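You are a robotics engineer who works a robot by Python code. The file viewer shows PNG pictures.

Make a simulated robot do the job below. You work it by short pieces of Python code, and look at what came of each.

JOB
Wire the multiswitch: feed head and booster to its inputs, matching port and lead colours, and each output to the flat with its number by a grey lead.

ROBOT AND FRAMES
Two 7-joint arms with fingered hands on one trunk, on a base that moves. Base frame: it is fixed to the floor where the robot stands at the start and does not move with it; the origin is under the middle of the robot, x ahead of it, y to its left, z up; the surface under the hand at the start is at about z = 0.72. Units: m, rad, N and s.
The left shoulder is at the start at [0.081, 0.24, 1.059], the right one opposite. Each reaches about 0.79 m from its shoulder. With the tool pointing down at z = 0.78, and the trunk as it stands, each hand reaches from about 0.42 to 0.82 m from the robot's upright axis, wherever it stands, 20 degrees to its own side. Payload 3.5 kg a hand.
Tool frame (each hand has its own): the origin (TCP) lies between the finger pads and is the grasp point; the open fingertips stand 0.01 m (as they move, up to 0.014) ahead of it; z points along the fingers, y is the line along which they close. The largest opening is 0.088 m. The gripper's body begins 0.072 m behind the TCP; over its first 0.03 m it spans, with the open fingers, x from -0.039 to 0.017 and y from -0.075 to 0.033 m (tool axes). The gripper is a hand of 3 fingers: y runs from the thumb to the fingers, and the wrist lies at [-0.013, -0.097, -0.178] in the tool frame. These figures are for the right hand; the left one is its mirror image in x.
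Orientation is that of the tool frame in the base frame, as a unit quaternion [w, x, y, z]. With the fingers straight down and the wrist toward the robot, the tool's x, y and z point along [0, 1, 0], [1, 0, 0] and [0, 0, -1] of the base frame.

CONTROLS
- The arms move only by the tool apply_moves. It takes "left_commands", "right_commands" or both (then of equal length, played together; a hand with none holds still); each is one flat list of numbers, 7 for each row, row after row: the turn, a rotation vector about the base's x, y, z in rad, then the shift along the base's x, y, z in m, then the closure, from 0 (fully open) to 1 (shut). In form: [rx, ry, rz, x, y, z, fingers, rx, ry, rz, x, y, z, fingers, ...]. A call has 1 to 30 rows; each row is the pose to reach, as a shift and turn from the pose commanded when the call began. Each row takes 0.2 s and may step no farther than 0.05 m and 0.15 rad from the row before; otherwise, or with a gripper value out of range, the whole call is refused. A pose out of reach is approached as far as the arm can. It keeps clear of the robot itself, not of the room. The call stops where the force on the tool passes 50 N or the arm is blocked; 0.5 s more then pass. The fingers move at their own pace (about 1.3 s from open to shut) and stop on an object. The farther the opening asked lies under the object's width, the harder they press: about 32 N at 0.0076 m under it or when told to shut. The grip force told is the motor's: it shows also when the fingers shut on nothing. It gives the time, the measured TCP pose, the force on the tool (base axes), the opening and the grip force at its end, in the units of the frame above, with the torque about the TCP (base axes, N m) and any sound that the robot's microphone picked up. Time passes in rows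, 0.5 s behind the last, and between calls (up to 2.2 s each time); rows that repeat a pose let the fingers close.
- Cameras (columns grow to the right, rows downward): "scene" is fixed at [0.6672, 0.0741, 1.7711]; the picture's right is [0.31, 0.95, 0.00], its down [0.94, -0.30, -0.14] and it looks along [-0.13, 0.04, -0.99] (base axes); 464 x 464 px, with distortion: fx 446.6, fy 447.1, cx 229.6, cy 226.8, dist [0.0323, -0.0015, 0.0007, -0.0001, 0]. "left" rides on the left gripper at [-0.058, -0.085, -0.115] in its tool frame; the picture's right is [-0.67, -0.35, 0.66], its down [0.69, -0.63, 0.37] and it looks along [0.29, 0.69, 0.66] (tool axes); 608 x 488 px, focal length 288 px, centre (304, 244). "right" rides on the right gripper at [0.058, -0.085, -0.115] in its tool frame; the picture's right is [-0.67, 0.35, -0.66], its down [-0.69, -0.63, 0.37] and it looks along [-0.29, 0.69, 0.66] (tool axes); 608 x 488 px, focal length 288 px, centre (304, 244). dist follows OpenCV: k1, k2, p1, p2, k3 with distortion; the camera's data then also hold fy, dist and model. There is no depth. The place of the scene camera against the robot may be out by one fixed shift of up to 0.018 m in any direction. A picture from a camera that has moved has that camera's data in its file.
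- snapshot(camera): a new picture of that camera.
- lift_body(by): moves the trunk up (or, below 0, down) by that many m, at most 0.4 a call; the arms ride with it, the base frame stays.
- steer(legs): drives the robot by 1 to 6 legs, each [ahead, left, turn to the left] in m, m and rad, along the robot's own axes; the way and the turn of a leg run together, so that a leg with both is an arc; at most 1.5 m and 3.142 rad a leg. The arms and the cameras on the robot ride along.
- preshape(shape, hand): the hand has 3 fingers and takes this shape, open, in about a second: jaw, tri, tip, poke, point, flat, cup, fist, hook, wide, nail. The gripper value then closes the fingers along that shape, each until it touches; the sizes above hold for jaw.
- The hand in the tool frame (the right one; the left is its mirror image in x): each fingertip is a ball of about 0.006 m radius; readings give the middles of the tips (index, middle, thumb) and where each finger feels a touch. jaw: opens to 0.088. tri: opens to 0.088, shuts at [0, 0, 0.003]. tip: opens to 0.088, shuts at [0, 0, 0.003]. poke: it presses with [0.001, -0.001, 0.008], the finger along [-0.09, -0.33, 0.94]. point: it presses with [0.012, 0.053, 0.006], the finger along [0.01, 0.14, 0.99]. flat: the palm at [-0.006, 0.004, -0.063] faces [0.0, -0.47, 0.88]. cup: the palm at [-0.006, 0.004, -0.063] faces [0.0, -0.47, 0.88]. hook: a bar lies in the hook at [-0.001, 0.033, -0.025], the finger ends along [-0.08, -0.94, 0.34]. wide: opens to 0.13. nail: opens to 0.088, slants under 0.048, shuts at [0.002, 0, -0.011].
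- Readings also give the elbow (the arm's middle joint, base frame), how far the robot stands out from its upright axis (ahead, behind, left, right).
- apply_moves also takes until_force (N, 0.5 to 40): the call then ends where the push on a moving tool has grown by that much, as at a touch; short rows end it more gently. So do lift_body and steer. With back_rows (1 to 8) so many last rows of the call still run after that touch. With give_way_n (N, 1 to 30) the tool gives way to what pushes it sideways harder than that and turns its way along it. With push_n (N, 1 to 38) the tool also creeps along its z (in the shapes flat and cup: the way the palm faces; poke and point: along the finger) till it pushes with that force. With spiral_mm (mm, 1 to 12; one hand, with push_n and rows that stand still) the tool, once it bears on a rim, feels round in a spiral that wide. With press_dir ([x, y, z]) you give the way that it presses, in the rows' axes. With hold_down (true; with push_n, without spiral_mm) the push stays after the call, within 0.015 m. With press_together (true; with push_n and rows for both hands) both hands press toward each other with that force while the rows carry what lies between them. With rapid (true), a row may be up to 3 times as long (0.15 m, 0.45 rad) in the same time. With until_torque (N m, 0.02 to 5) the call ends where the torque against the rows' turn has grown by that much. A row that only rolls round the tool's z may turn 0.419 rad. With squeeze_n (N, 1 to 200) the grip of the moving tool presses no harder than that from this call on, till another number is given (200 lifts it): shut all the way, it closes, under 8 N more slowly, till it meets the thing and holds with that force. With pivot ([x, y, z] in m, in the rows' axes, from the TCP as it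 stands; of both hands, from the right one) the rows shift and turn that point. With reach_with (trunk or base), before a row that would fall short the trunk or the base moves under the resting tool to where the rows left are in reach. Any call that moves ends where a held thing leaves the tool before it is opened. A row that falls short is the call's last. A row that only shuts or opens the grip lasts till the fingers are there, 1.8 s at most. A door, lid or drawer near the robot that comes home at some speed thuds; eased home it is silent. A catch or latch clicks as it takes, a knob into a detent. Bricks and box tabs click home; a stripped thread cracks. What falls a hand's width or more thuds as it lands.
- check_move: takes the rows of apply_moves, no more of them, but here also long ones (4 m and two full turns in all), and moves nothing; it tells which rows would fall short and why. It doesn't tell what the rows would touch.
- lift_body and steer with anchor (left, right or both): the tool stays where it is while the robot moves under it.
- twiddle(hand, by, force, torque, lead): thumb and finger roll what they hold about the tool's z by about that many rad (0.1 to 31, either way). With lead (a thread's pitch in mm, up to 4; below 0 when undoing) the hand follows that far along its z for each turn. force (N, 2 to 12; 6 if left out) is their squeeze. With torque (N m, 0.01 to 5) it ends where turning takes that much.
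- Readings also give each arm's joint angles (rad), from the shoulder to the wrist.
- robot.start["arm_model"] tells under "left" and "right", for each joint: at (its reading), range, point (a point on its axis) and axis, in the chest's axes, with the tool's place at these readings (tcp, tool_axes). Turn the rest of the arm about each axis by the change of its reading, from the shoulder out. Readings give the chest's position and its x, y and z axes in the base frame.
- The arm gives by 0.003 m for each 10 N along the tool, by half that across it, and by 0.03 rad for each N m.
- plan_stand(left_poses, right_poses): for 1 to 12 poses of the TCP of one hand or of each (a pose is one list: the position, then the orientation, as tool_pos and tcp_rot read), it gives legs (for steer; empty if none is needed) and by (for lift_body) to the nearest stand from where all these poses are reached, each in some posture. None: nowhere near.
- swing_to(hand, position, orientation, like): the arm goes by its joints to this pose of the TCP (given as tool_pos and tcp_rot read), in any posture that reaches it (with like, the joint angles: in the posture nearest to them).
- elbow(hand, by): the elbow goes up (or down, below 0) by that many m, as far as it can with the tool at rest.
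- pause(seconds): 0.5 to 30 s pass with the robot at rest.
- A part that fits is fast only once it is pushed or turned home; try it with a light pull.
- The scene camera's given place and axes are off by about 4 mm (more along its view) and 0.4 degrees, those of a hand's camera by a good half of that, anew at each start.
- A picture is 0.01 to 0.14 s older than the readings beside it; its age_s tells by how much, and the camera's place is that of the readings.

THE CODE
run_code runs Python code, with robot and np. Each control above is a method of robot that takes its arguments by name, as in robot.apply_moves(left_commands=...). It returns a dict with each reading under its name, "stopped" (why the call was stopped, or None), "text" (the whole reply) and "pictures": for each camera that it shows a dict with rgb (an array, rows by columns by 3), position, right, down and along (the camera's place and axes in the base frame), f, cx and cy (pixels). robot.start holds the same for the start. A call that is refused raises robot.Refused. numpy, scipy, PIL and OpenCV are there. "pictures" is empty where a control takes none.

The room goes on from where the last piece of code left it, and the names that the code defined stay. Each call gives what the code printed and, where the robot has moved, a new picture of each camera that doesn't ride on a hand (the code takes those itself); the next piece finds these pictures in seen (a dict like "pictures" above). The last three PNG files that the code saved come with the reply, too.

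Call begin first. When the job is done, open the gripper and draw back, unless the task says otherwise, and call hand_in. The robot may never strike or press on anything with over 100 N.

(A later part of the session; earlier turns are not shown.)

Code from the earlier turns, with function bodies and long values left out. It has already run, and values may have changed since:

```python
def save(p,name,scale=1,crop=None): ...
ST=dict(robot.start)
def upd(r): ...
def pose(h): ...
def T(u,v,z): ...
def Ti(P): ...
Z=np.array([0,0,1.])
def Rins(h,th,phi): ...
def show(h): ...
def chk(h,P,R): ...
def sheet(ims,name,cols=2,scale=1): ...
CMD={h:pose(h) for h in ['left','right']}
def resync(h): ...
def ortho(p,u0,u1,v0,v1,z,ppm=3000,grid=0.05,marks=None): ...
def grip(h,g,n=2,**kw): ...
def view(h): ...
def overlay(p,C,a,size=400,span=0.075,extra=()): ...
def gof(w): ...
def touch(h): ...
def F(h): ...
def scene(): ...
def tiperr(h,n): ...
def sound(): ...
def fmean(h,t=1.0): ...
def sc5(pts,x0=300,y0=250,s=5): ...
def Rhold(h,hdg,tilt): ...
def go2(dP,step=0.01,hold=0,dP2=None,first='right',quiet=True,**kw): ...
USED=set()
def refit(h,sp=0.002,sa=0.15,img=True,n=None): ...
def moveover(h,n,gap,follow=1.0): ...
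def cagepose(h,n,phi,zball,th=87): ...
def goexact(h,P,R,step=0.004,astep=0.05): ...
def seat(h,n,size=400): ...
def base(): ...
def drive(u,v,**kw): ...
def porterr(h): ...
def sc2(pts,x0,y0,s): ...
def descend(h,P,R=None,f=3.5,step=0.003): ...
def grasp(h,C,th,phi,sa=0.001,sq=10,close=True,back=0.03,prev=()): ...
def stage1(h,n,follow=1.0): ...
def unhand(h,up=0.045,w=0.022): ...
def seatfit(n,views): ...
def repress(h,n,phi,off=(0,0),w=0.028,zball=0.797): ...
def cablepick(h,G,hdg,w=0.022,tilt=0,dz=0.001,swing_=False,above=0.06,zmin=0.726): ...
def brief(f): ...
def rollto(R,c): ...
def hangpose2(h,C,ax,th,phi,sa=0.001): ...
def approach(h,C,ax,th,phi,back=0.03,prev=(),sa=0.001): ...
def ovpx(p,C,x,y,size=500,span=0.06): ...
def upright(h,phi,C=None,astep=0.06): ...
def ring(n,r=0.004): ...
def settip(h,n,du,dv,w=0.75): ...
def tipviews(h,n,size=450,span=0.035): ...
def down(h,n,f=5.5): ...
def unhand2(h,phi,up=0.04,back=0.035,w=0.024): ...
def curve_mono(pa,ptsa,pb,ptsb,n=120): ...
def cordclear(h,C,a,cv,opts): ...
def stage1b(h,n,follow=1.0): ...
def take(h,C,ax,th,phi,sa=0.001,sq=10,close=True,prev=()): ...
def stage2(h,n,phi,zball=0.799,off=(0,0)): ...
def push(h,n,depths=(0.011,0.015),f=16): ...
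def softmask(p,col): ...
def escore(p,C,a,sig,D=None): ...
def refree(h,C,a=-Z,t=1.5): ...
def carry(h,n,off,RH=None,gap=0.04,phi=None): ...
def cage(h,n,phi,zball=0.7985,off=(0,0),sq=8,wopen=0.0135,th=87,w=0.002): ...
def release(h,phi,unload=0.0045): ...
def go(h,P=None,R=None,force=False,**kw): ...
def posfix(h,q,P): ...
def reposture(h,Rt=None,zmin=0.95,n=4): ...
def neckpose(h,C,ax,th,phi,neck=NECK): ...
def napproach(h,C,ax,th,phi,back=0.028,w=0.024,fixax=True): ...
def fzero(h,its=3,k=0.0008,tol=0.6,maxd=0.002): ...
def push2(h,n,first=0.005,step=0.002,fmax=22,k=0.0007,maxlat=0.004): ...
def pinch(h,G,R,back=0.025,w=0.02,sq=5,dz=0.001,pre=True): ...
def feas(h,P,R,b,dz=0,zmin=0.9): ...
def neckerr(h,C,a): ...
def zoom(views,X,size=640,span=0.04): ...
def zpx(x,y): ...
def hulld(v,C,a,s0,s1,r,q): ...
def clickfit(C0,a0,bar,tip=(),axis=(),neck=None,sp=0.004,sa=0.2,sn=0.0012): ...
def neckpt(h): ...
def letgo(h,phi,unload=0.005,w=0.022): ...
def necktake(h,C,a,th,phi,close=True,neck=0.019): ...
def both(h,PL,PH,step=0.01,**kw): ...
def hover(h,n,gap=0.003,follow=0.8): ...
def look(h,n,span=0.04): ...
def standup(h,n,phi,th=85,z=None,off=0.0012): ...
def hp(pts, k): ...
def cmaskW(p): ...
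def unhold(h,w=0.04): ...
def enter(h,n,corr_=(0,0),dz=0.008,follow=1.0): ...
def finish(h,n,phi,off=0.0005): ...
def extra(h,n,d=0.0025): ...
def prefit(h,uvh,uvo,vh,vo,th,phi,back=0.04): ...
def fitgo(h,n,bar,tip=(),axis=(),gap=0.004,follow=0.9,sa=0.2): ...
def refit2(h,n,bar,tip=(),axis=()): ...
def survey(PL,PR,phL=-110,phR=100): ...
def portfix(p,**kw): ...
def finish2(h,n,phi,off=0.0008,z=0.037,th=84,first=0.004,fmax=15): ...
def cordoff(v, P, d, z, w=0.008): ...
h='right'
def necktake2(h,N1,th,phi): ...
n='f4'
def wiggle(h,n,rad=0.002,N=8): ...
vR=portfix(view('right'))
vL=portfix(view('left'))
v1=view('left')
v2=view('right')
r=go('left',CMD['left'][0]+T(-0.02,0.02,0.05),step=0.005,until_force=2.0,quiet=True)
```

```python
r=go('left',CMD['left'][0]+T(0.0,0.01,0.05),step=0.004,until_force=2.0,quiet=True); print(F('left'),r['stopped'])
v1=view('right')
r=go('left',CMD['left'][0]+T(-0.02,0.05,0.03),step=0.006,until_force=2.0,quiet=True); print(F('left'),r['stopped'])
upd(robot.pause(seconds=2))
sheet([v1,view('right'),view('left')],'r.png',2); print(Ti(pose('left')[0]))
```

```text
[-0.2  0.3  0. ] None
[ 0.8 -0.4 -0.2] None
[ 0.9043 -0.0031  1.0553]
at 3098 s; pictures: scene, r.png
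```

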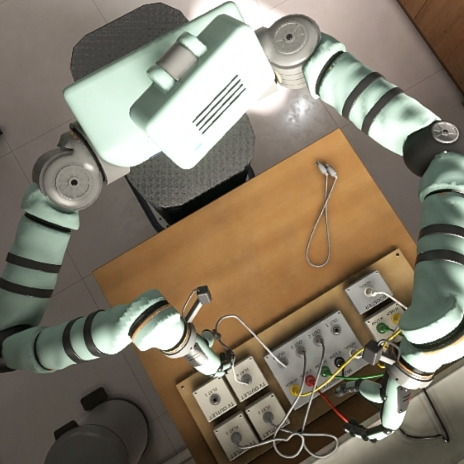

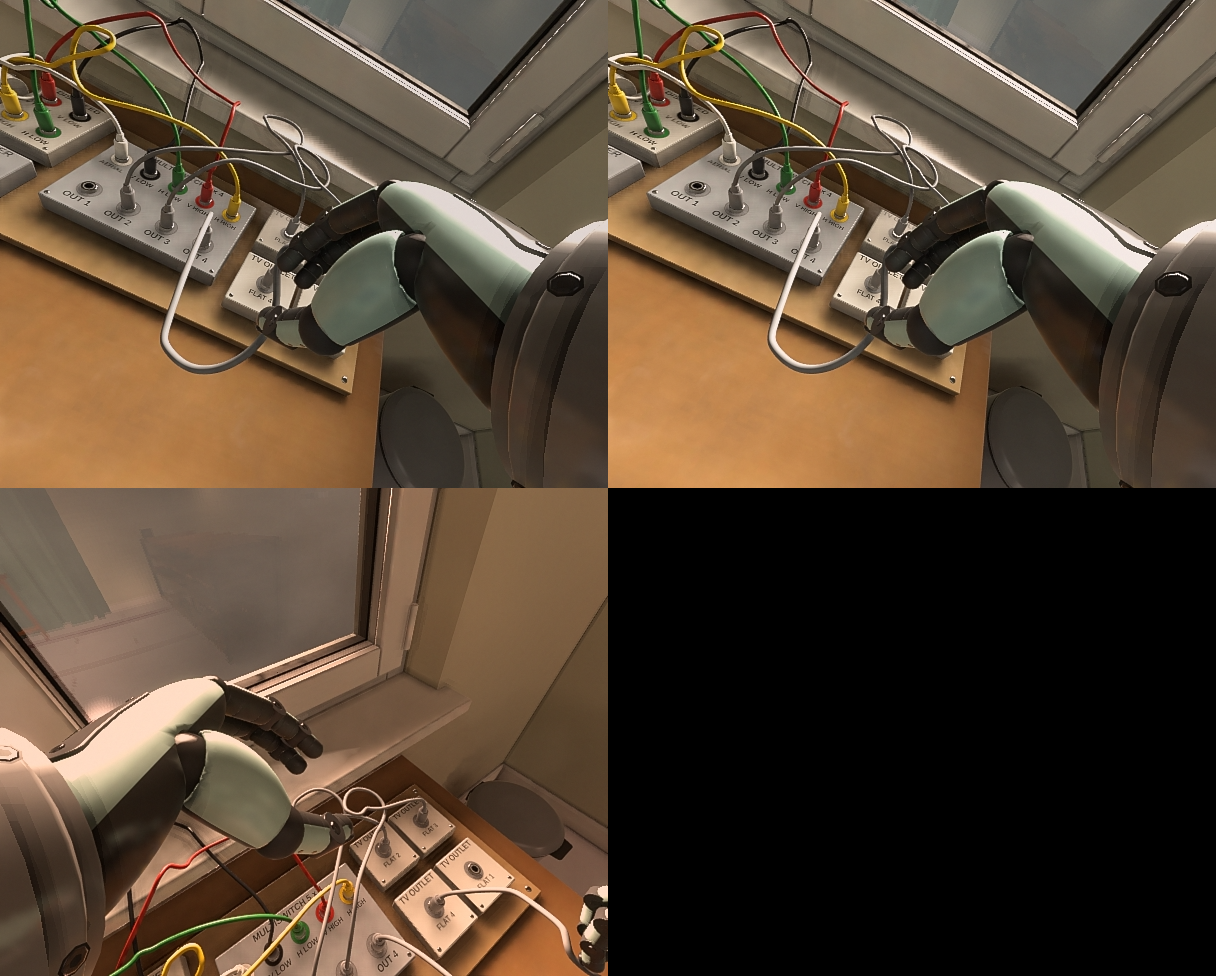

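```python
r=go('right',CMD['right'][0]+T(0.0,-0.02,0.05),step=0.005,until_force=2.0,quiet=True); print(F('right'),r['stopped'])
r=go('right',T(0.72,-0.22,0.97),Rins('right',75,85),step=0.01,until_force=2.0,quiet=True); print(F('right'),r['stopped'])
go('left',T(0.80,0.10,1.0),Rins('left',72,-100),step=0.02,quiet=True)
upd(robot.pause(seconds=2))
vR=portfix(view('right')); vL=portfix(view('left')); vS=scene()
sheet([vR,vL],'r.png',2)
```

```text
[-0.1 -0.4  0.9] None
[ 0.3 -0.3  0.1] None
at 3109 s; pictures: scene, r.png
```

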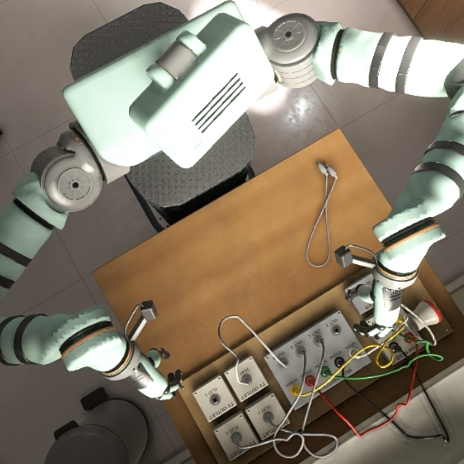

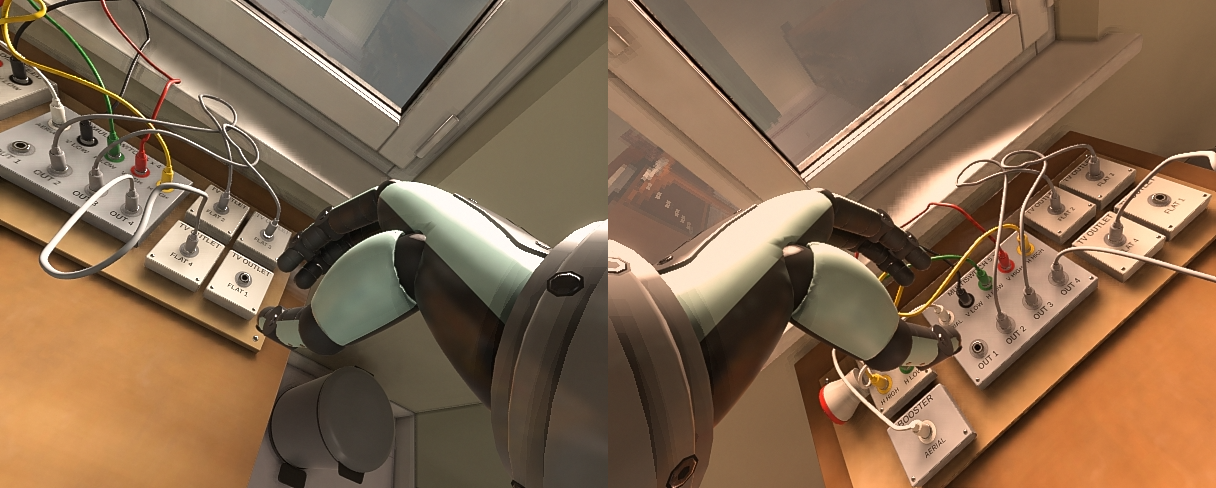

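```python
pa=[(132,180),(100,192),(70,225),(45,255),(48,270),(70,277),(105,265),(135,240),(150,200),(165,185),(195,190)]
pb=[(282,362),(275,355),(255,333),(240,319),(230,317),(222,322),(219,333),(223,344),(232,352),(238,361),(237,372),(244,380)]
cvC=curve_mono(vR,pa,vS,pb)
```

```text
0 [ 0.8449 -0.0463  0.8225] s 0.000 e 3.5
1 [ 0.7914 -0.0566  0.8563] s 0.064 e 0.5
2 [ 0.7457 -0.0685  0.8667] s 0.113 e 1.0
3 [ 0.7112 -0.0854  0.8876] s 0.156 e 2.0
4 [ 0.7076 -0.0895  0.878 ] s 0.167 e 3.7
5 [ 0.7085 -0.1019  0.8788] s 0.180 e 0.1
6 [ 0.7184 -0.1191  0.8982] s 0.208 e 0.7
7 [ 0.7376 -0.1251  0.9099] s 0.231 e 0.6
8 [ 0.7613 -0.1182  0.9242] s 0.259 e 0.4
9 [ 0.7797 -0.1169  0.9236] s 0.278 e 0.4
10 [ 0.8099 -0.1278  0.9019] s 0.317 e 0.3
at 3109 s; pictures: none, as the robot has not moved
```

```python
go('right',T(0.72,-0.20,1.0),Rins('right',80,90),step=0.02,quiet=True)
upd(robot.lift_body(by=0.06)); resync('left'); resync('right')
drive(0.10,0.12)
go('right',T(0.56,-0.06,1.0),Rins('right',88,100),step=0.02,quiet=True)
vL,vR,vS=survey((0.66,0.31,0.90),(0.62,0.06,0.90),phL=-130,phR=125)
save(np.hstack([ortho(v,0.48,0.80,0.08,0.36,0.724,ppm=2200) for v in (vL,vR)]),'o.png')
sheet([vL,vR],'r.png',2)
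```

```text
base [0.1026 0.1224 0.223 ] None
at 3122 s; pictures: scene, o.png, r.png
```

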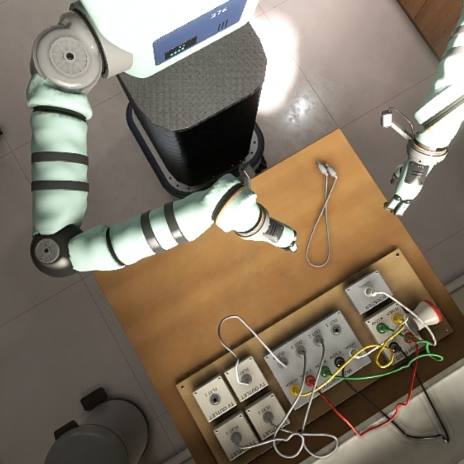

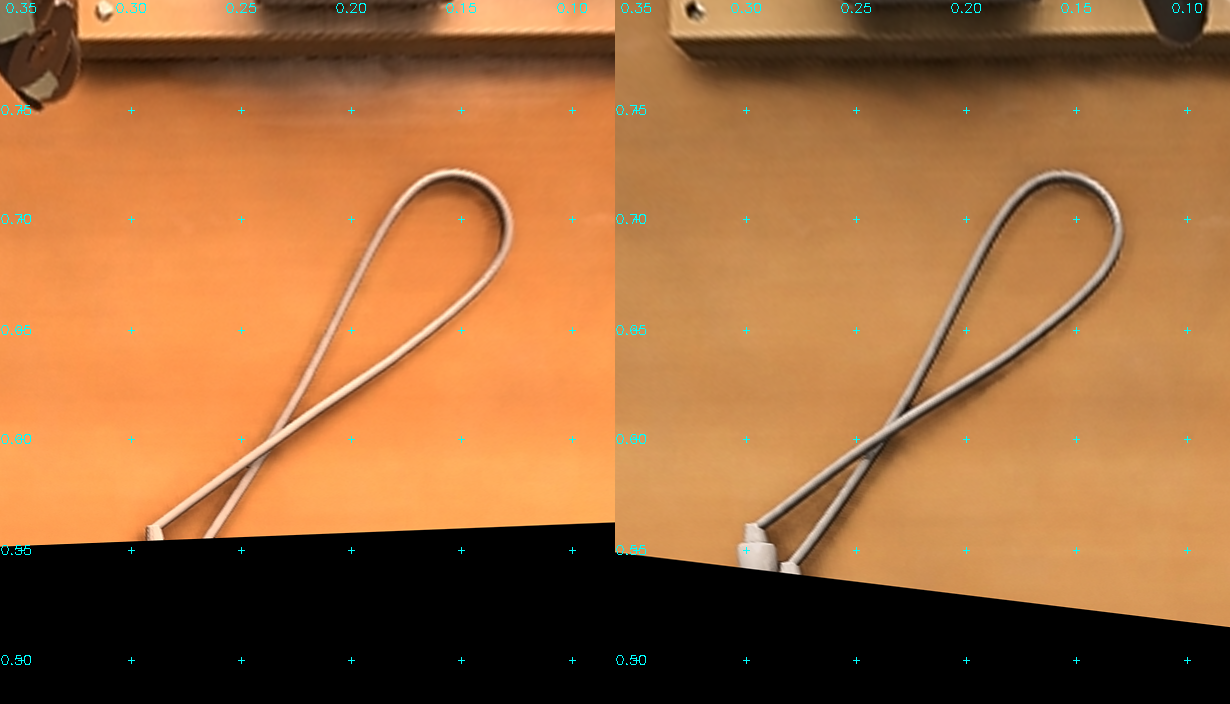

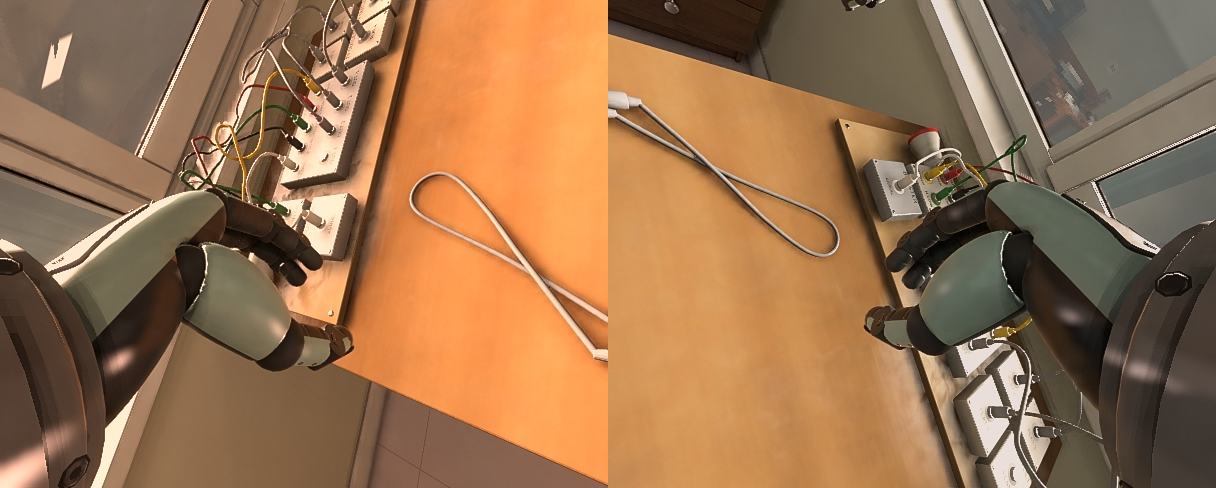

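```python
b=base()
go('left',T(0.67,0.22,0.83),Rins('left',90,-170),g=gof(0.02),step=0.02,quiet=True)
v1=view('left')
go('left',T(0.68,0.192,0.775),Rins('left',90,-207),g=gof(0.02),step=0.015,quiet=True); show('left')
v2=view('left')
for P,d in [((0.680,0.1925),(-0.89,0.45)),((0.648,0.166),(-0.59,0.81)),((0.635,0.185),(-0.55,0.83)),((0.62,0.208),(-0.55,0.83)),((0.72,0.155),(0,1))]:
    P=np.array(P); R_=np.array([cordoff(v,P,np.array(d),0.724) for v in (vL,v1,v2,vR)])
    A=np.c_[np.ones(4),R_[:,1]]; x=np.linalg.lstsq(A[:3],R_[:3,0],rcond=None)[0]
    print(P,np.round(R_[:,0]*1000,2),np.round(R_[:,1],2),'off %.1f z %.4f'%(x[0]*1000,0.724+x[1]))
save(np.hstack([ortho(v,0.57,0.74,0.11,0.28,0.7235,ppm=2500,marks=[(0.68,0.1925)]) for v in (vL,v1,v2)]),'o.png')
```

```text
left T [0.6788 0.1917 0.7759] F [ 1.1 -0.5  0.3] w 0.0202 gf 0.0 q [ 1.38  0.56 -1.01  0.97  2.39 -1.7  -0.96] el [0.49 0.42 0.99] stop None
[0.68   0.1925] [1.79 2.17 2.66 3.79] [-0.18 -0.24 -0.51  0.66] off 1.5 z 0.7216
[0.648 0.166] [1.1  0.95 1.36 2.  ] [-0.04 -0.15 -0.54  0.59] off 1.0 z 0.7234
[0.635 0.185] [-0.06 -0.32 -0.21  1.14] [-0.01 -0.13 -0.52  0.58] off -0.2 z 0.7242
[0.62  0.208] [-0.57 -1.05 -1.7   1.69] [-0.01 -0.13 -0.52  0.58] off -0.6 z 0.7261
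[0.72  0.155] [1.28 0.49 2.29 0.21] [0.58 0.56 0.33 0.71] off 4.0 z 0.7185
at 3127 s; pictures: scene, o.png
```

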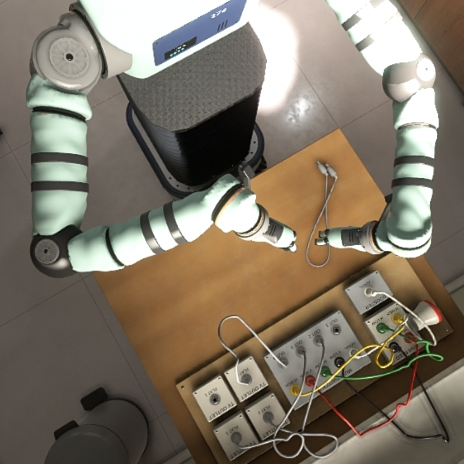

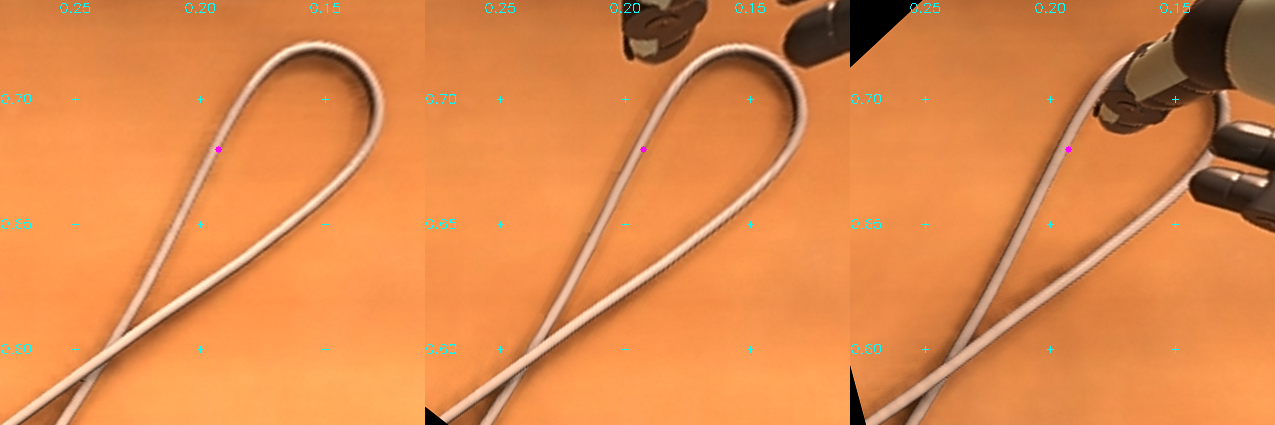

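```python
go('right',T(0.60,0.0,0.88),Rins('right',75,115),step=0.02,quiet=True)
G=T(0.6807,0.194,0.7292)
v0=pinch('left',G,Rins('left',90,-207),back=0.012,w=0.016,dz=0.001)
v1=view('left')
r=go('left',CMD['left'][0]+0.02*Z,step=0.003,quiet=True); print(touch('left'),ST['left_fingertips'],ST['left_finger_force'])
v2=view('left')
sheet([overlay(v,G,None,450,0.08) for v in (v0,v1,v2)],'r.png',3)
```

```text
left T [0.6812 0.1939 0.7323] F [1.1 0.1 2.8] w 0.0 gf 5.5 q [ 1.33  0.49 -1.    0.84  2.33 -1.68 -1.07] el [0.48 0.4  0.96] stop None
None [[-0.0078, 0.0014, 0.0035], [0.0071, 0.0023, 0.0044], [-0.0004, -0.0053, 0.0041]]
None [[-0.0071, 0.0008, 0.0033], [0.0069, 0.0014, 0.0033], [0.0013, -0.0009, 0.0024]] 4.5
at 3135 s; pictures: scene, r.png
```

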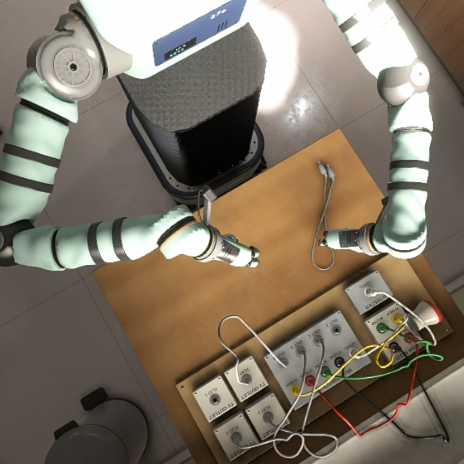

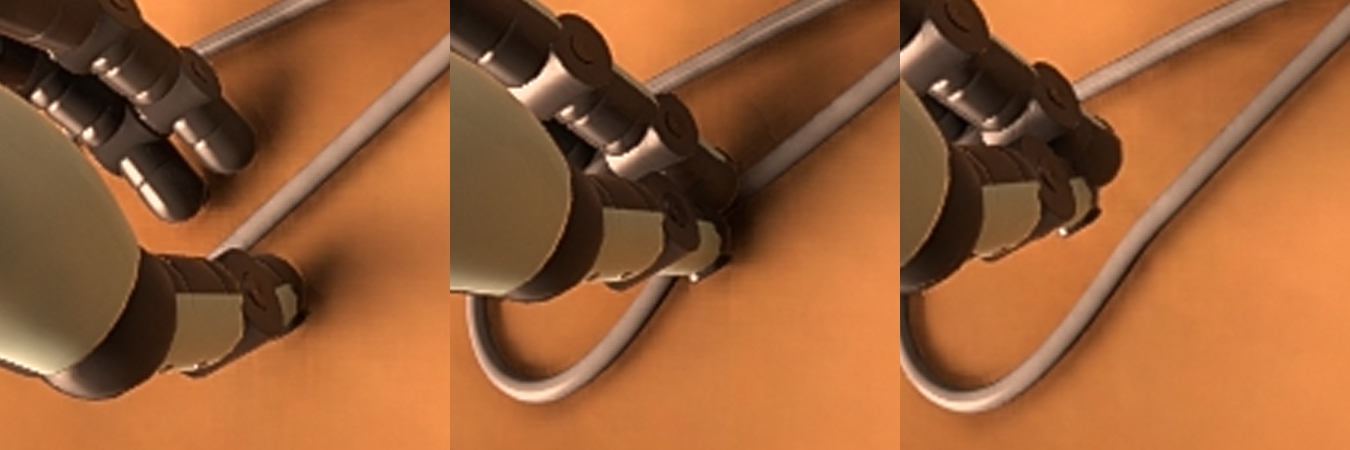

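```python
grip('left',gof(0.02),n=2)
go('left',T(0.69,0.26,0.87),Rins('left',90,-190),step=0.02,quiet=True)
go('right',T(0.58,0.15,0.88),Rins('right',88,150),step=0.02,quiet=True); show('right')
vL=view('left'); vR=view('right'); vS=scene()
save(np.hstack([ortho(v,0.47,0.74,0.12,0.34,0.727,ppm=2600) for v in (vL,vR)]),'o.png')
sheet([vL,vR],'r.png',2)
```

```text
right T [0.5801 0.1512 0.8822] F [-0.8 -0.  -1. ] w 0.023 gf 0.1 q [ 1.4   0.7  -0.99  1.93  1.55 -1.39  0.83] el [ 0.48 -0.22  1.01] stop None
at 3144 s; pictures: scene, o.png, r.png
```

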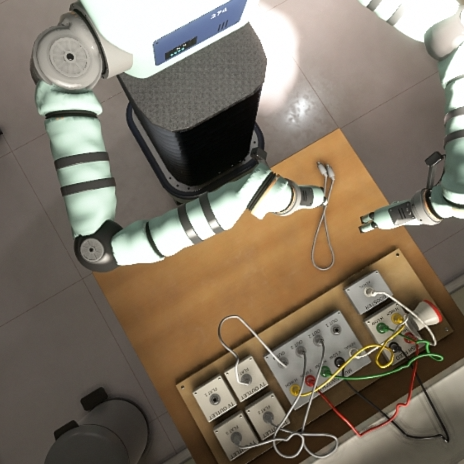

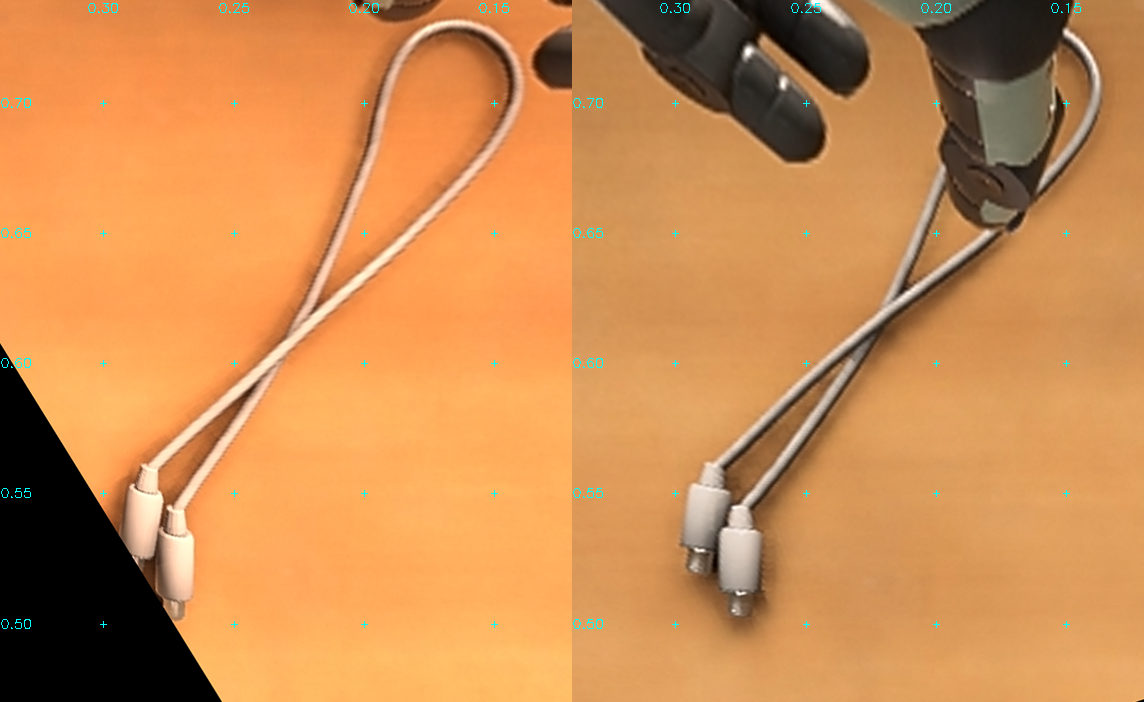

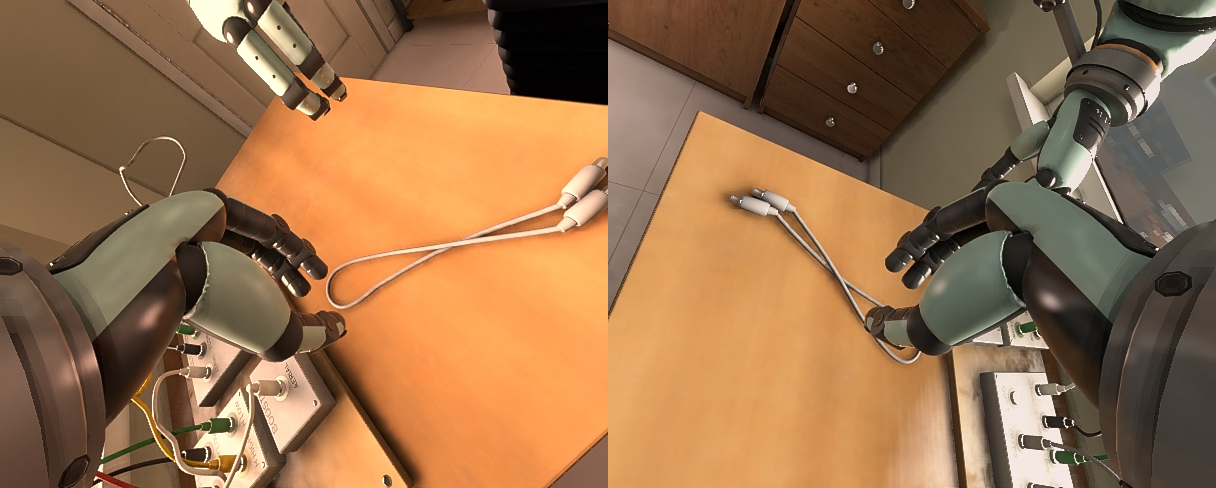

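```python
b=base()
for P in [(0.49,0.274,0.731),(0.526,0.274,0.731),(0.54,0.27,0.80)]:
    print(P,feas('right',T(*P),Rins('right',90,178),b))
go('left',T(0.72,0.24,0.90),Rins('left',90,-200),step=0.02,quiet=True)
go('right',T(0.52,0.25,0.82),Rins('right',90,178),g=gof(0.024),step=0.02,quiet=True)
v1=view('right')
go('right',T(0.488,0.274,0.77),Rins('right',90,178),step=0.015,quiet=True); show('right')
v2=view('right')
save(np.hstack([ortho(v,0.47,0.60,0.22,0.34,0.7277,ppm=4000,grid=0.02,marks=[(0.525,0.274)]) for v in (vR,v1,v2)]),'o.png')
```

```text
(0.49, 0.274, 0.731) m 0.71 q [ 1.44  0.32 -1.45  1.62  1.35 -0.89  0.37] el [ 0.49 -0.1   0.97]
(0.526, 0.274, 0.731) m 0.62 q [ 1.2   0.22 -1.11  1.48  1.39 -1.19  0.13] el [ 0.45 -0.1   0.9 ]
(0.54, 0.27, 0.8) m 0.75 q [ 1.59  0.38 -1.38  1.56  1.65 -0.93  0.21] el [ 0.5  -0.11  1.02]
right T [0.4888 0.2739 0.7697] F [-1.1 -0.7 -0.5] w 0.0248 gf 0.0 q [ 1.29  0.29 -1.18  1.7   1.39 -1.23  0.39] el [ 0.47 -0.11  0.93] stop None
at 3149 s; pictures: scene, o.png
```

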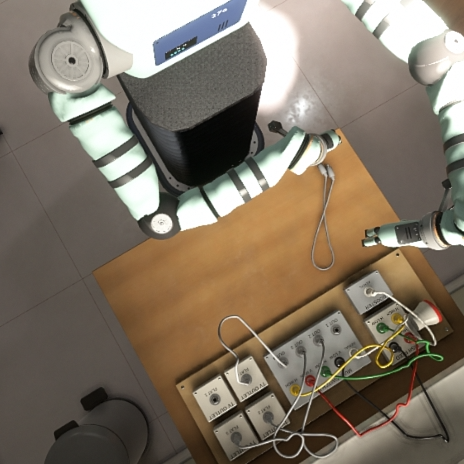

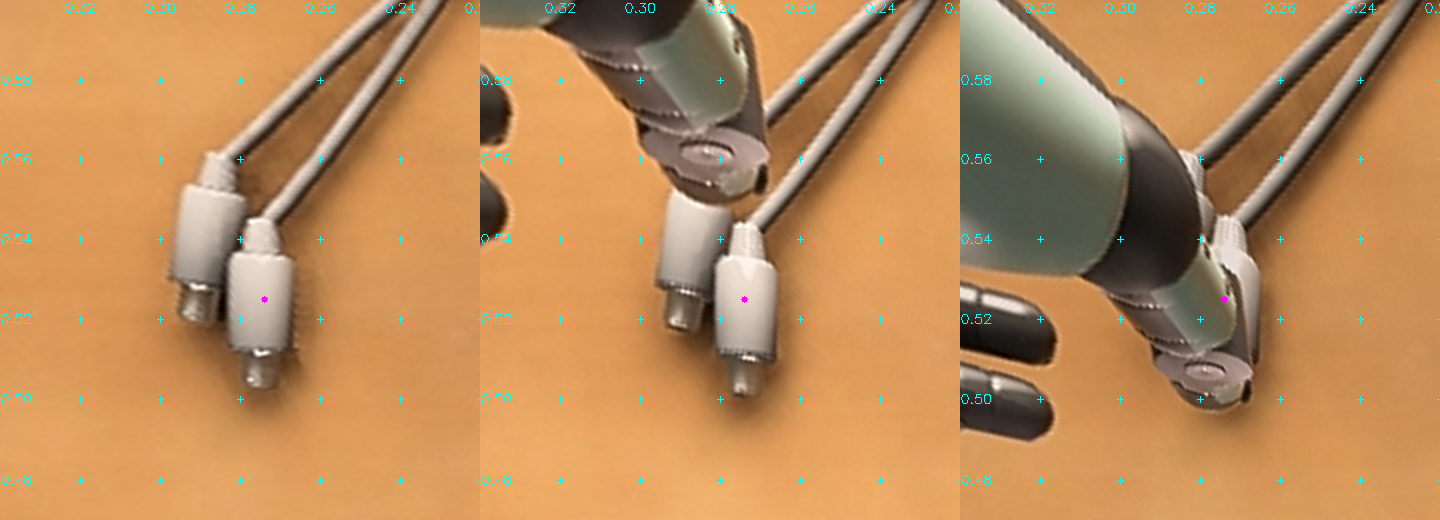

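```python
r=go('right',T(0.488,0.273,0.7335),Rins('right',90,179),step=0.006,quiet=True,until_force=3); print(r['stopped'],F('right'))
r=go('right',T(0.5235,0.273,0.7330),step=0.003,quiet=True,until_force=3); print(r['stopped'],F('right'),touch('right'))
v0=view('right'); w0=view('left')
sheet([overlay(v,T(0.53,0.275,0.728),None,560,0.12) for v in (v0,w0)],'r.png',2)
```

```text
None [-0.6  0.5 -0.5]
None [-0.5  0.9 -0.1] None
at 3154 s; pictures: scene, r.png
```

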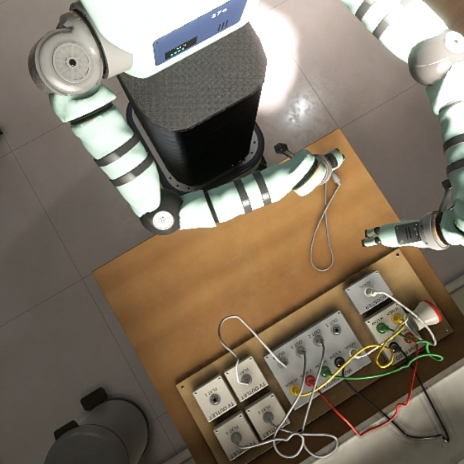

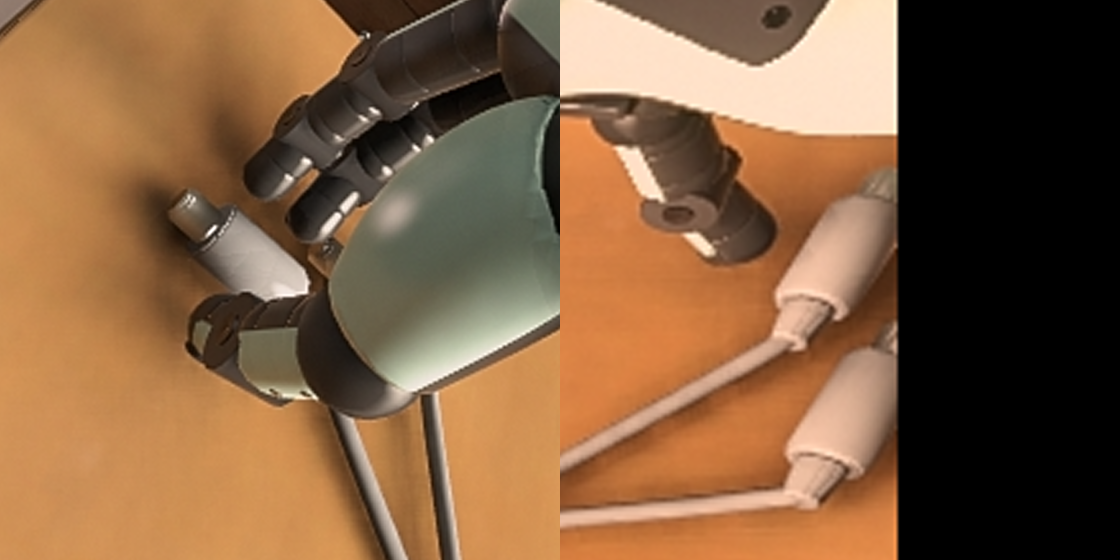

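```python
r=go('right',T(0.5235,0.273,0.7312),step=0.002,quiet=True,until_force=3); print(r['stopped'],F('right'),touch('right'))
grip('right',gof(0.006),n=5,squeeze_n=6); print(ST['right_gripper_width'],ST['right_finger_force'],touch('right'),F('right'))
r=go('right',T(0.524,0.273,0.76),step=0.004,quiet=True); print(ST['right_gripper_width'],touch('right'))
r=go('right',T(0.535,0.268,0.80),step=0.005,quiet=True); print(ST['right_gripper_width'],touch('right'))
go('left',T(0.70,0.215,0.85),Rins('left',90,-200),step=0.01,quiet=True)
vR=view('right'); vL=view('left'); vS=scene()
sheet([vR,vL],'r.png',2)
```

```text
None [ 0.2 -0.2 -1. ] None
0.0112 6.1 [[0.007, 0.0057, 0.0027], [-0.0073, 0.0071, 0.0029], [-0.0003, -0.0068, 0.0018]] [-0.1  0.2  0.2]
0.0111 [[0.0069, 0.0061, 0.003], [-0.0068, 0.0075, 0.0024], [0.0001, -0.0076, 0.0021]]
0.0111 [[0.0072, 0.0056, 0.0032], [-0.007, 0.0066, 0.0028], [-0.0006, -0.0069, 0.0019]]
at 3162 s; pictures: scene, r.png
```

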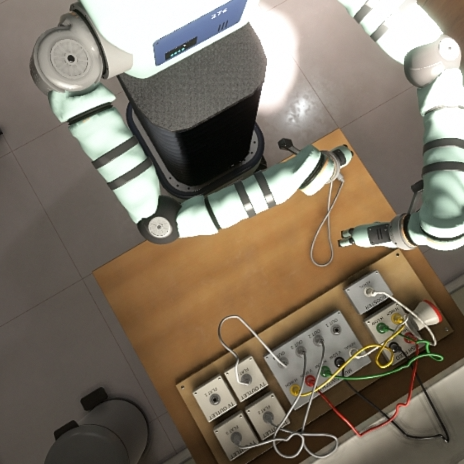

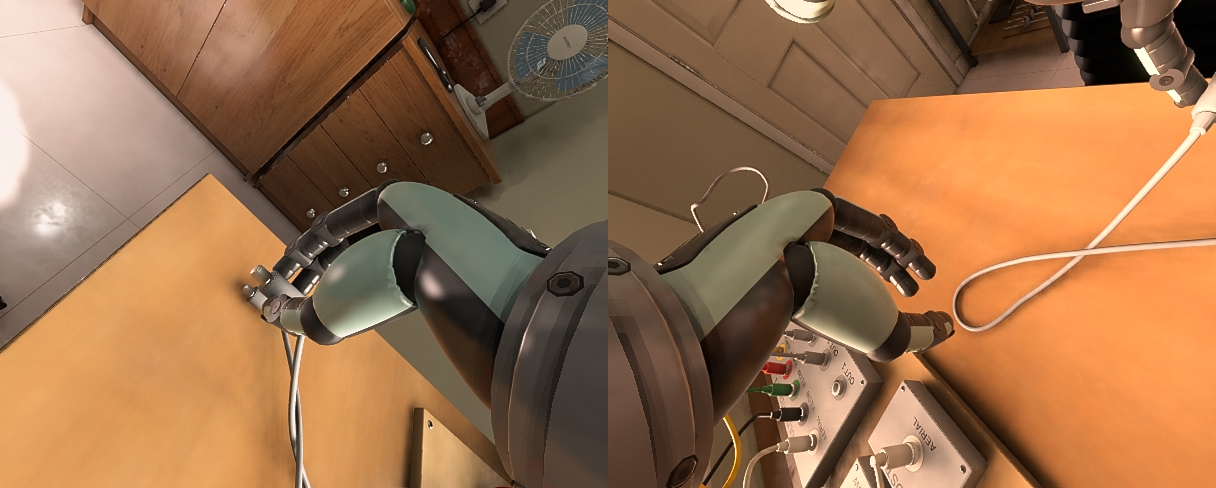

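```python
r=go('right',T(0.548,0.262,0.84),step=0.005,quiet=True); print(ST['right_gripper_width'],touch('right'))
upd(robot.pause(seconds=1))
v1=view('left')
go('left',T(0.72,0.30,0.86),Rins('left',90,-165),step=0.015,quiet=True)
v2=view('left'); vS=scene()
sheet([v1,v2],'r.png',2)
```

```text
0.0112 [[0.0068, 0.0051, 0.0033], [-0.007, 0.0063, 0.0026], [0.0014, -0.0077, 0.0023]]
at 3169 s; pictures: scene, r.png
```

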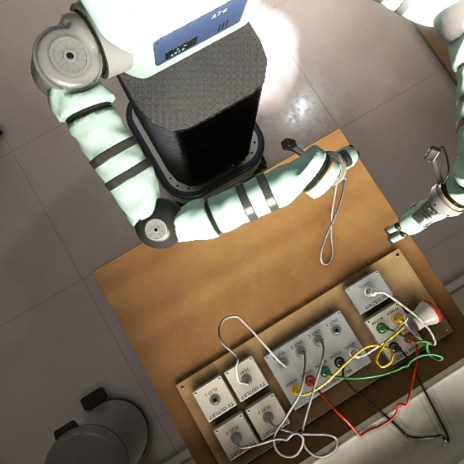

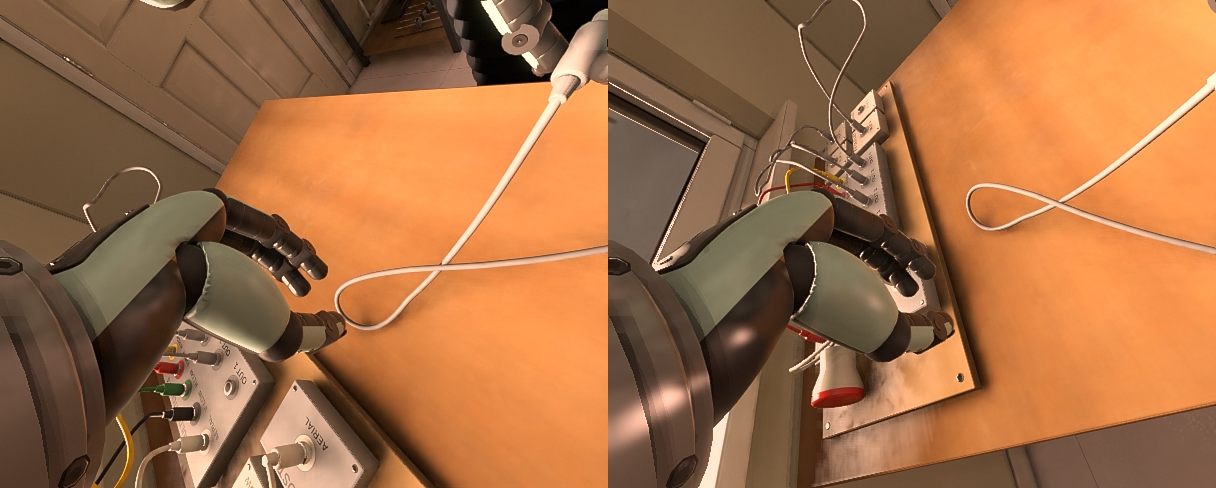

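```python
pa=[(555,103),(520,158),(485,210),(460,245),(440,270),(420,290),(405,305),(390,320),(370,328),(348,320),(337,300),(350,283),(385,272),(440,267),(490,264),(550,257),(600,250)]
pb=[(1208,88),(1160,130),(1110,170),(1060,202),(1030,215),(1010,225),(992,229),(975,220),(968,200),(975,187),(992,185),(1020,191),(1060,205),(1110,222),(1160,236),(1214,250)]
pb=[(x-608,y) for x,y in pb]
cvD=curve_mono(v1,pa,v2,pb,n=160); print(Ti(v1['position']),Ti(v2['position']))
```

```text
0 [0.5701 0.2616 0.8344] s 0.000 e 0.1
1 [0.5849 0.252  0.8124] s 0.028 e 0.6
2 [0.6062 0.2395 0.7861] s 0.064 e 1.4
3 [0.6272 0.2299 0.769 ] s 0.093 e 0.2
4 [0.6461 0.2205 0.7546] s 0.118 e 0.8
5 [0.6656 0.2112 0.7453] s 0.142 e 0.4
6 [0.6823 0.2011 0.7328] s 0.165 e 0.0
7 [0.6995 0.1973 0.7342] s 0.183 e 0.7
8 [0.7168 0.1756 0.7186] s 0.215 e 4.8
9 [0.7245 0.1508 0.7188] s 0.241 e 4.2
10 [0.7147 0.1362 0.7302] s 0.262 e 0.3
11 [0.6915 0.1529 0.7485] s 0.296 e 0.4
12 [0.6674 0.1819 0.7532] s 0.334 e 1.0
13 [0.6442 0.2192 0.7534] s 0.377 e 0.6
14 [0.6235 0.239  0.7308] s 0.414 e 0.2
15 [0.6034 0.2665 0.7273] s 0.448 e 1.0
16 [0.5885 0.2856 0.7249] s 0.473 e 1.8
[0.6743 0.3162 0.9655] [0.6397 0.3658 0.9733]
at 3169 s; pictures: none, as the robot has not moved
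```

```python
b=base()
for th in (80,72,65):
    for bb in (b,(0.14,0.12),(0.16,0.12)):
        print(th,np.round(bb[:2],2),feas('left',T(0.677,0.204,0.738),Rins('left',th,-207),bb))
for bb in (b,(0.14,0.12),(0.16,0.12)): print(feas('right',pose('right')[0],pose('right')[1],bb))
```

```text
80 [0.1  0.12] m 0.45 q [ 1.4   0.32 -0.8   0.48  2.3  -2.02 -0.97] el [0.49 0.35 0.97]
80 [0.14 0.12] m 0.64 q [ 1.19  0.42 -0.67  0.94  2.22 -2.07 -0.71] el [0.5  0.4  0.93]
80 [0.16 0.12] m 0.64 q [ 1.07  0.38 -0.49  1.1   2.15 -2.22 -0.55] el [0.5 0.4 0.9]
72 [0.1  0.12] None
72 [0.14 0.12] m 0.59 q [ 1.27  0.3  -0.58  0.68  2.24 -2.27 -0.63] el [0.51 0.36 0.94]
72 [0.16 0.12] m 0.54 q [ 1.21  0.4  -0.69  0.9   2.32 -2.2  -0.56] el [0.52 0.39 0.93]
65 [0.1  0.12] None
65 [0.14 0.12] None
65 [0.16 0.12] m 0.45 q [ 1.3   0.32 -0.73  0.65  2.41 -2.31 -0.53] el [0.54 0.36 0.94]
m 0.69 q [ 1.35  0.29 -0.95  1.58  1.62 -1.43  0.23] el [ 0.48 -0.11  0.95]
m 0.72 q [ 1.36  0.31 -1.02  1.72  1.58 -1.4   0.37] el [ 0.52 -0.11  0.95]
m 0.66 q [ 1.27  0.26 -0.95  1.78  1.53 -1.54  0.44] el [ 0.53 -0.11  0.93]
at 3169 s; pictures: none, as the robot has not moved
```

```python
go('left',T(0.68,0.27,0.87),Rins('left',88,-190),step=0.015,quiet=True)
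drive(0.15,0.12,anchor='right'); print(Ti(pose('right')[0]),Ti(pose('left')[0]),touch('right'))
va=view('left')
R=Rins('left',72,-207); G=T(0.677,0.204,0.737)
go('left',G-0.09*R[:,2],R,g=gof(0.016),step=0.015,quiet=True); vb=view('left')
go('left',G-0.045*R[:,2],R,step=0.008,quiet=True,until_force=3); vc=view('left'); show('left')
zoom([va,vb,vc],G,size=480,span=0.10)
```

```text
base [0.1488 0.1164 0.221 ] None
[0.5475 0.2606 0.8383] [0.7247 0.2676 0.871 ] [[0.0072, 0.0068, 0.0029], [-0.0067, 0.0071, 0.0036], [-0.0002, -0.0068, 0.0019]]
left T [0.6905 0.1963 0.7799] F [0.1 0.1 0.1] w 0.0173 gf 0.0 q [ 1.42  0.46 -1.    0.81  2.58 -2.06 -0.66] el [0.54 0.38 0.99] stop None
at 3178 s; pictures: scene, z.png
```

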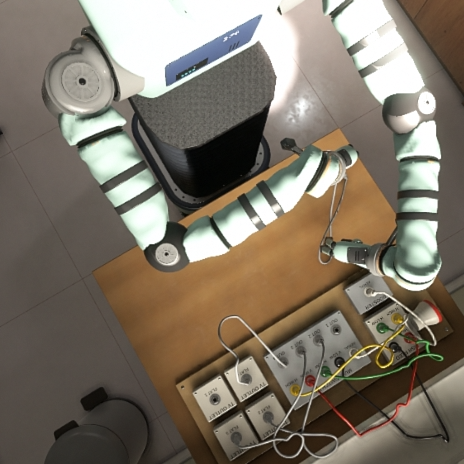

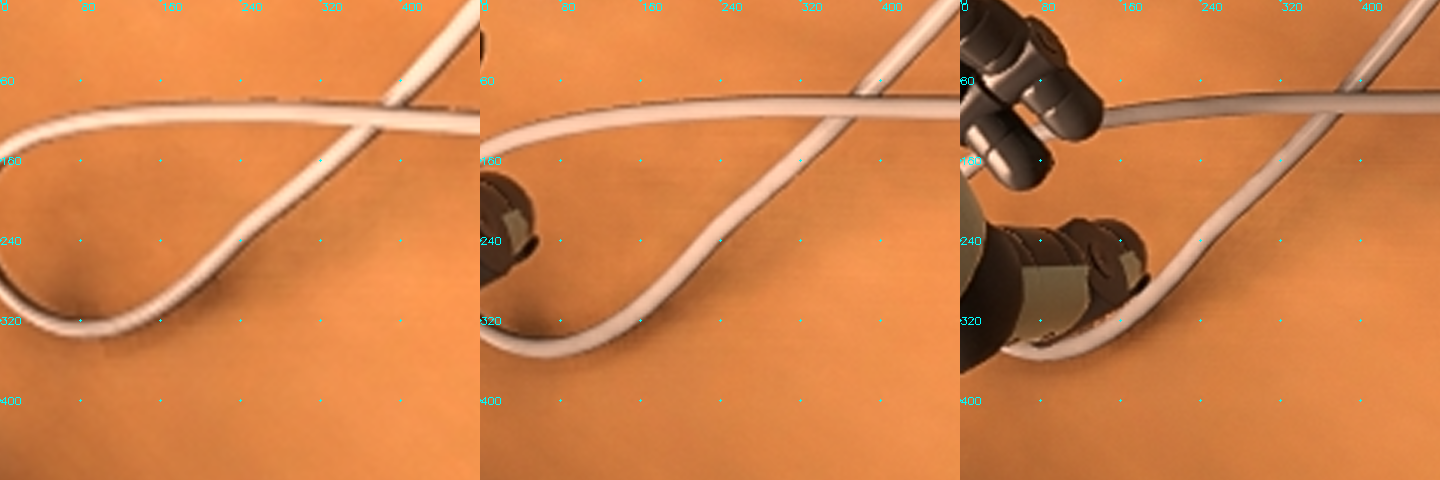

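```python
A_=[zpx(*p)[1] for p in [(385,112),(320,172),(280,203),(245,235),(200,282),(160,312)]]
C_=[zpx(*p)[1] for p in [(1370,30),(1305,100),(1260,165),(1210,232),(1165,285),(1110,330),(1060,352)]]
B_=[zpx(*p)[1] for p in [(900,40),(838,105),(770,175),(712,230),(660,288),(610,330),(560,348)]]
c1=curve_mono(va,A_,vc,C_); c2=curve_mono(vb,B_[1:6],vc,C_)
print(Ti(va['position']),Ti(vb['position']),Ti(vc['position']))
vS=scene()
save(np.hstack([ortho(vS,0.60,0.75,0.12,0.27,0.737,ppm=3000,marks=[(0.677,0.204)]),ortho(v2,0.60,0.75,0.12,0.27,0.737,ppm=3000,marks=[(0.677,0.204)])]),'o.png')
```

```text
0 [0.6354 0.1973 0.7163] s 0.000 e 0.1
1 [0.6552 0.2022 0.7283] s 0.024 e 0.4
2 [0.6661 0.2057 0.7375] s 0.038 e 0.0
3 [0.6757 0.2068 0.7413] s 0.049 e 0.0
4 [0.6891 0.1993 0.7303] s 0.068 e 0.2
5 [0.6998 0.1928 0.7244] s 0.081 e 0.3
0 [0.6486 0.2181 0.7618] s 0.000 e 0.5
1 [0.6595 0.2059 0.7368] s 0.030 e 0.1
2 [0.6723 0.1948 0.7167] s 0.056 e 2.8
3 [0.6902 0.1924 0.7187] s 0.074 e 2.6
4 [0.7036 0.1875 0.7187] s 0.089 e 0.9
[0.6854 0.3596 0.9871] [0.7232 0.2751 0.9489] [0.7092 0.2825 0.9051]
at 3178 s; pictures: o.png
```

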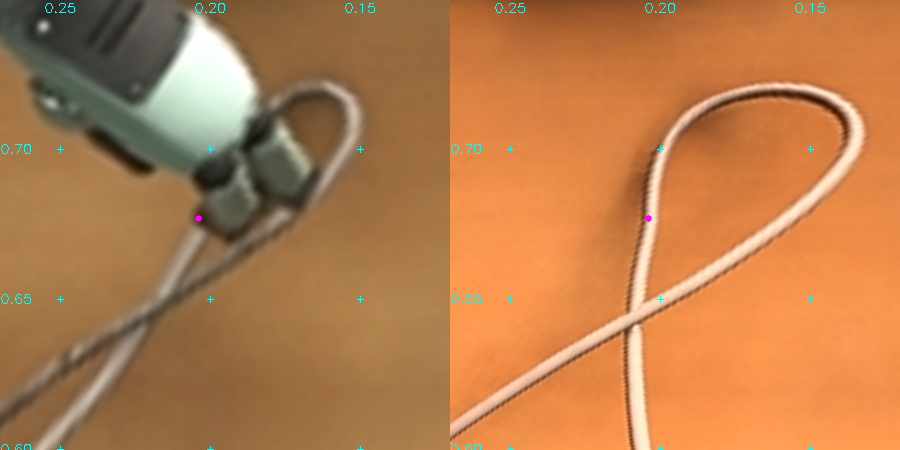

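```python
G=T(0.6765,0.2038,0.7372)
v0=pinch('left',G,R,back=0.012,w=0.016,dz=0.002)
v1=view('left')
sheet([overlay(v,G,None,560,0.09) for v in (v0,v1)],'r.png',2); print(F('right'),touch('right'))
```

```text
left T [0.6775 0.2027 0.7394] F [0.2 0.1 0.3] w 0.0 gf 5.0 q [ 1.33  0.46 -1.    0.83  2.49 -2.   -0.73] el [0.53 0.39 0.96] stop None
None [[-0.008, -0.0012, 0.0037], [0.0059, -0.0014, 0.0035], [-0.0001, -0.005, 0.0036]]
[ 0.7 -0.2  0.1] [[0.007, 0.0063, 0.003], [-0.0072, 0.0061, 0.0032], [-0.0005, -0.0071, 0.0037]]
at 3182 s; pictures: scene, r.png
```

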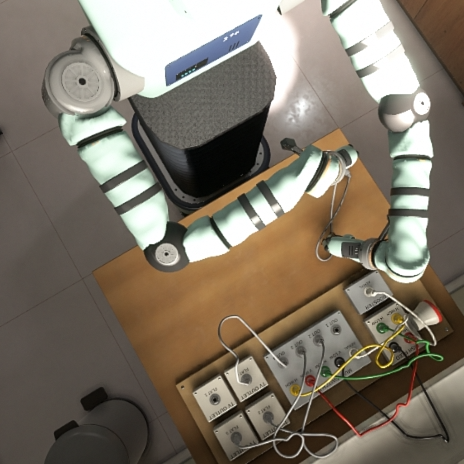

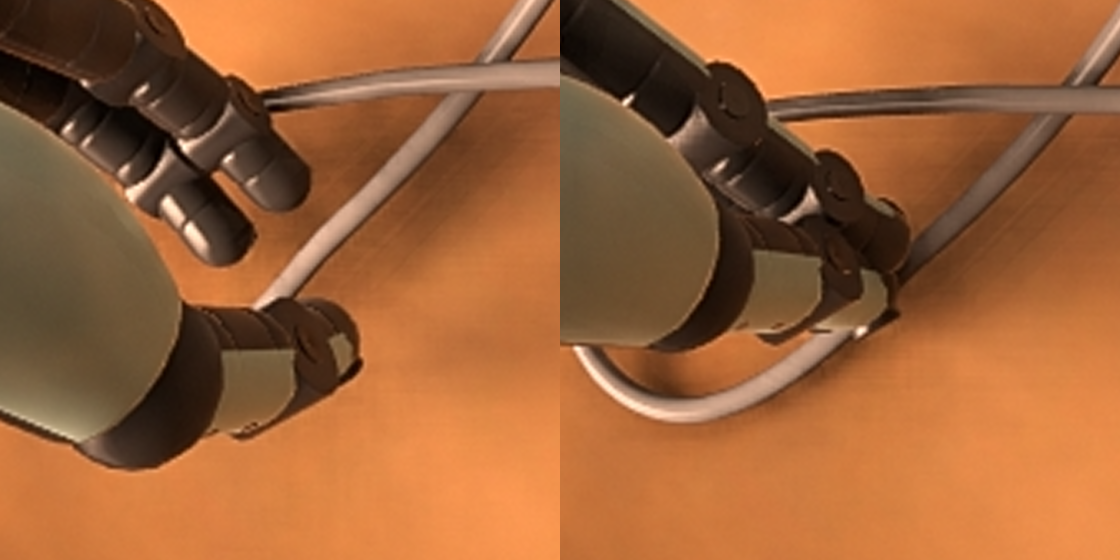

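```python
grip('left',gof(0.016),n=3); upd(robot.pause(seconds=1))
v0=view('left'); print(ST['left_fingertips'])
# lift the plug a little more, to raise the cord
vS=scene()
P,Rr=pose('left')
sheet([overlay(v0,G,None,560,0.09)],'r.png',1)
zoom([v0],G,size=640,span=0.09)
```

```text
[[-0.0073, 0.0139, 0.0045], [0.0073, 0.0144, 0.0027], [0.0002, -0.0151, 0.0032]]
at 3184 s; pictures: scene, r.png, z.png
```

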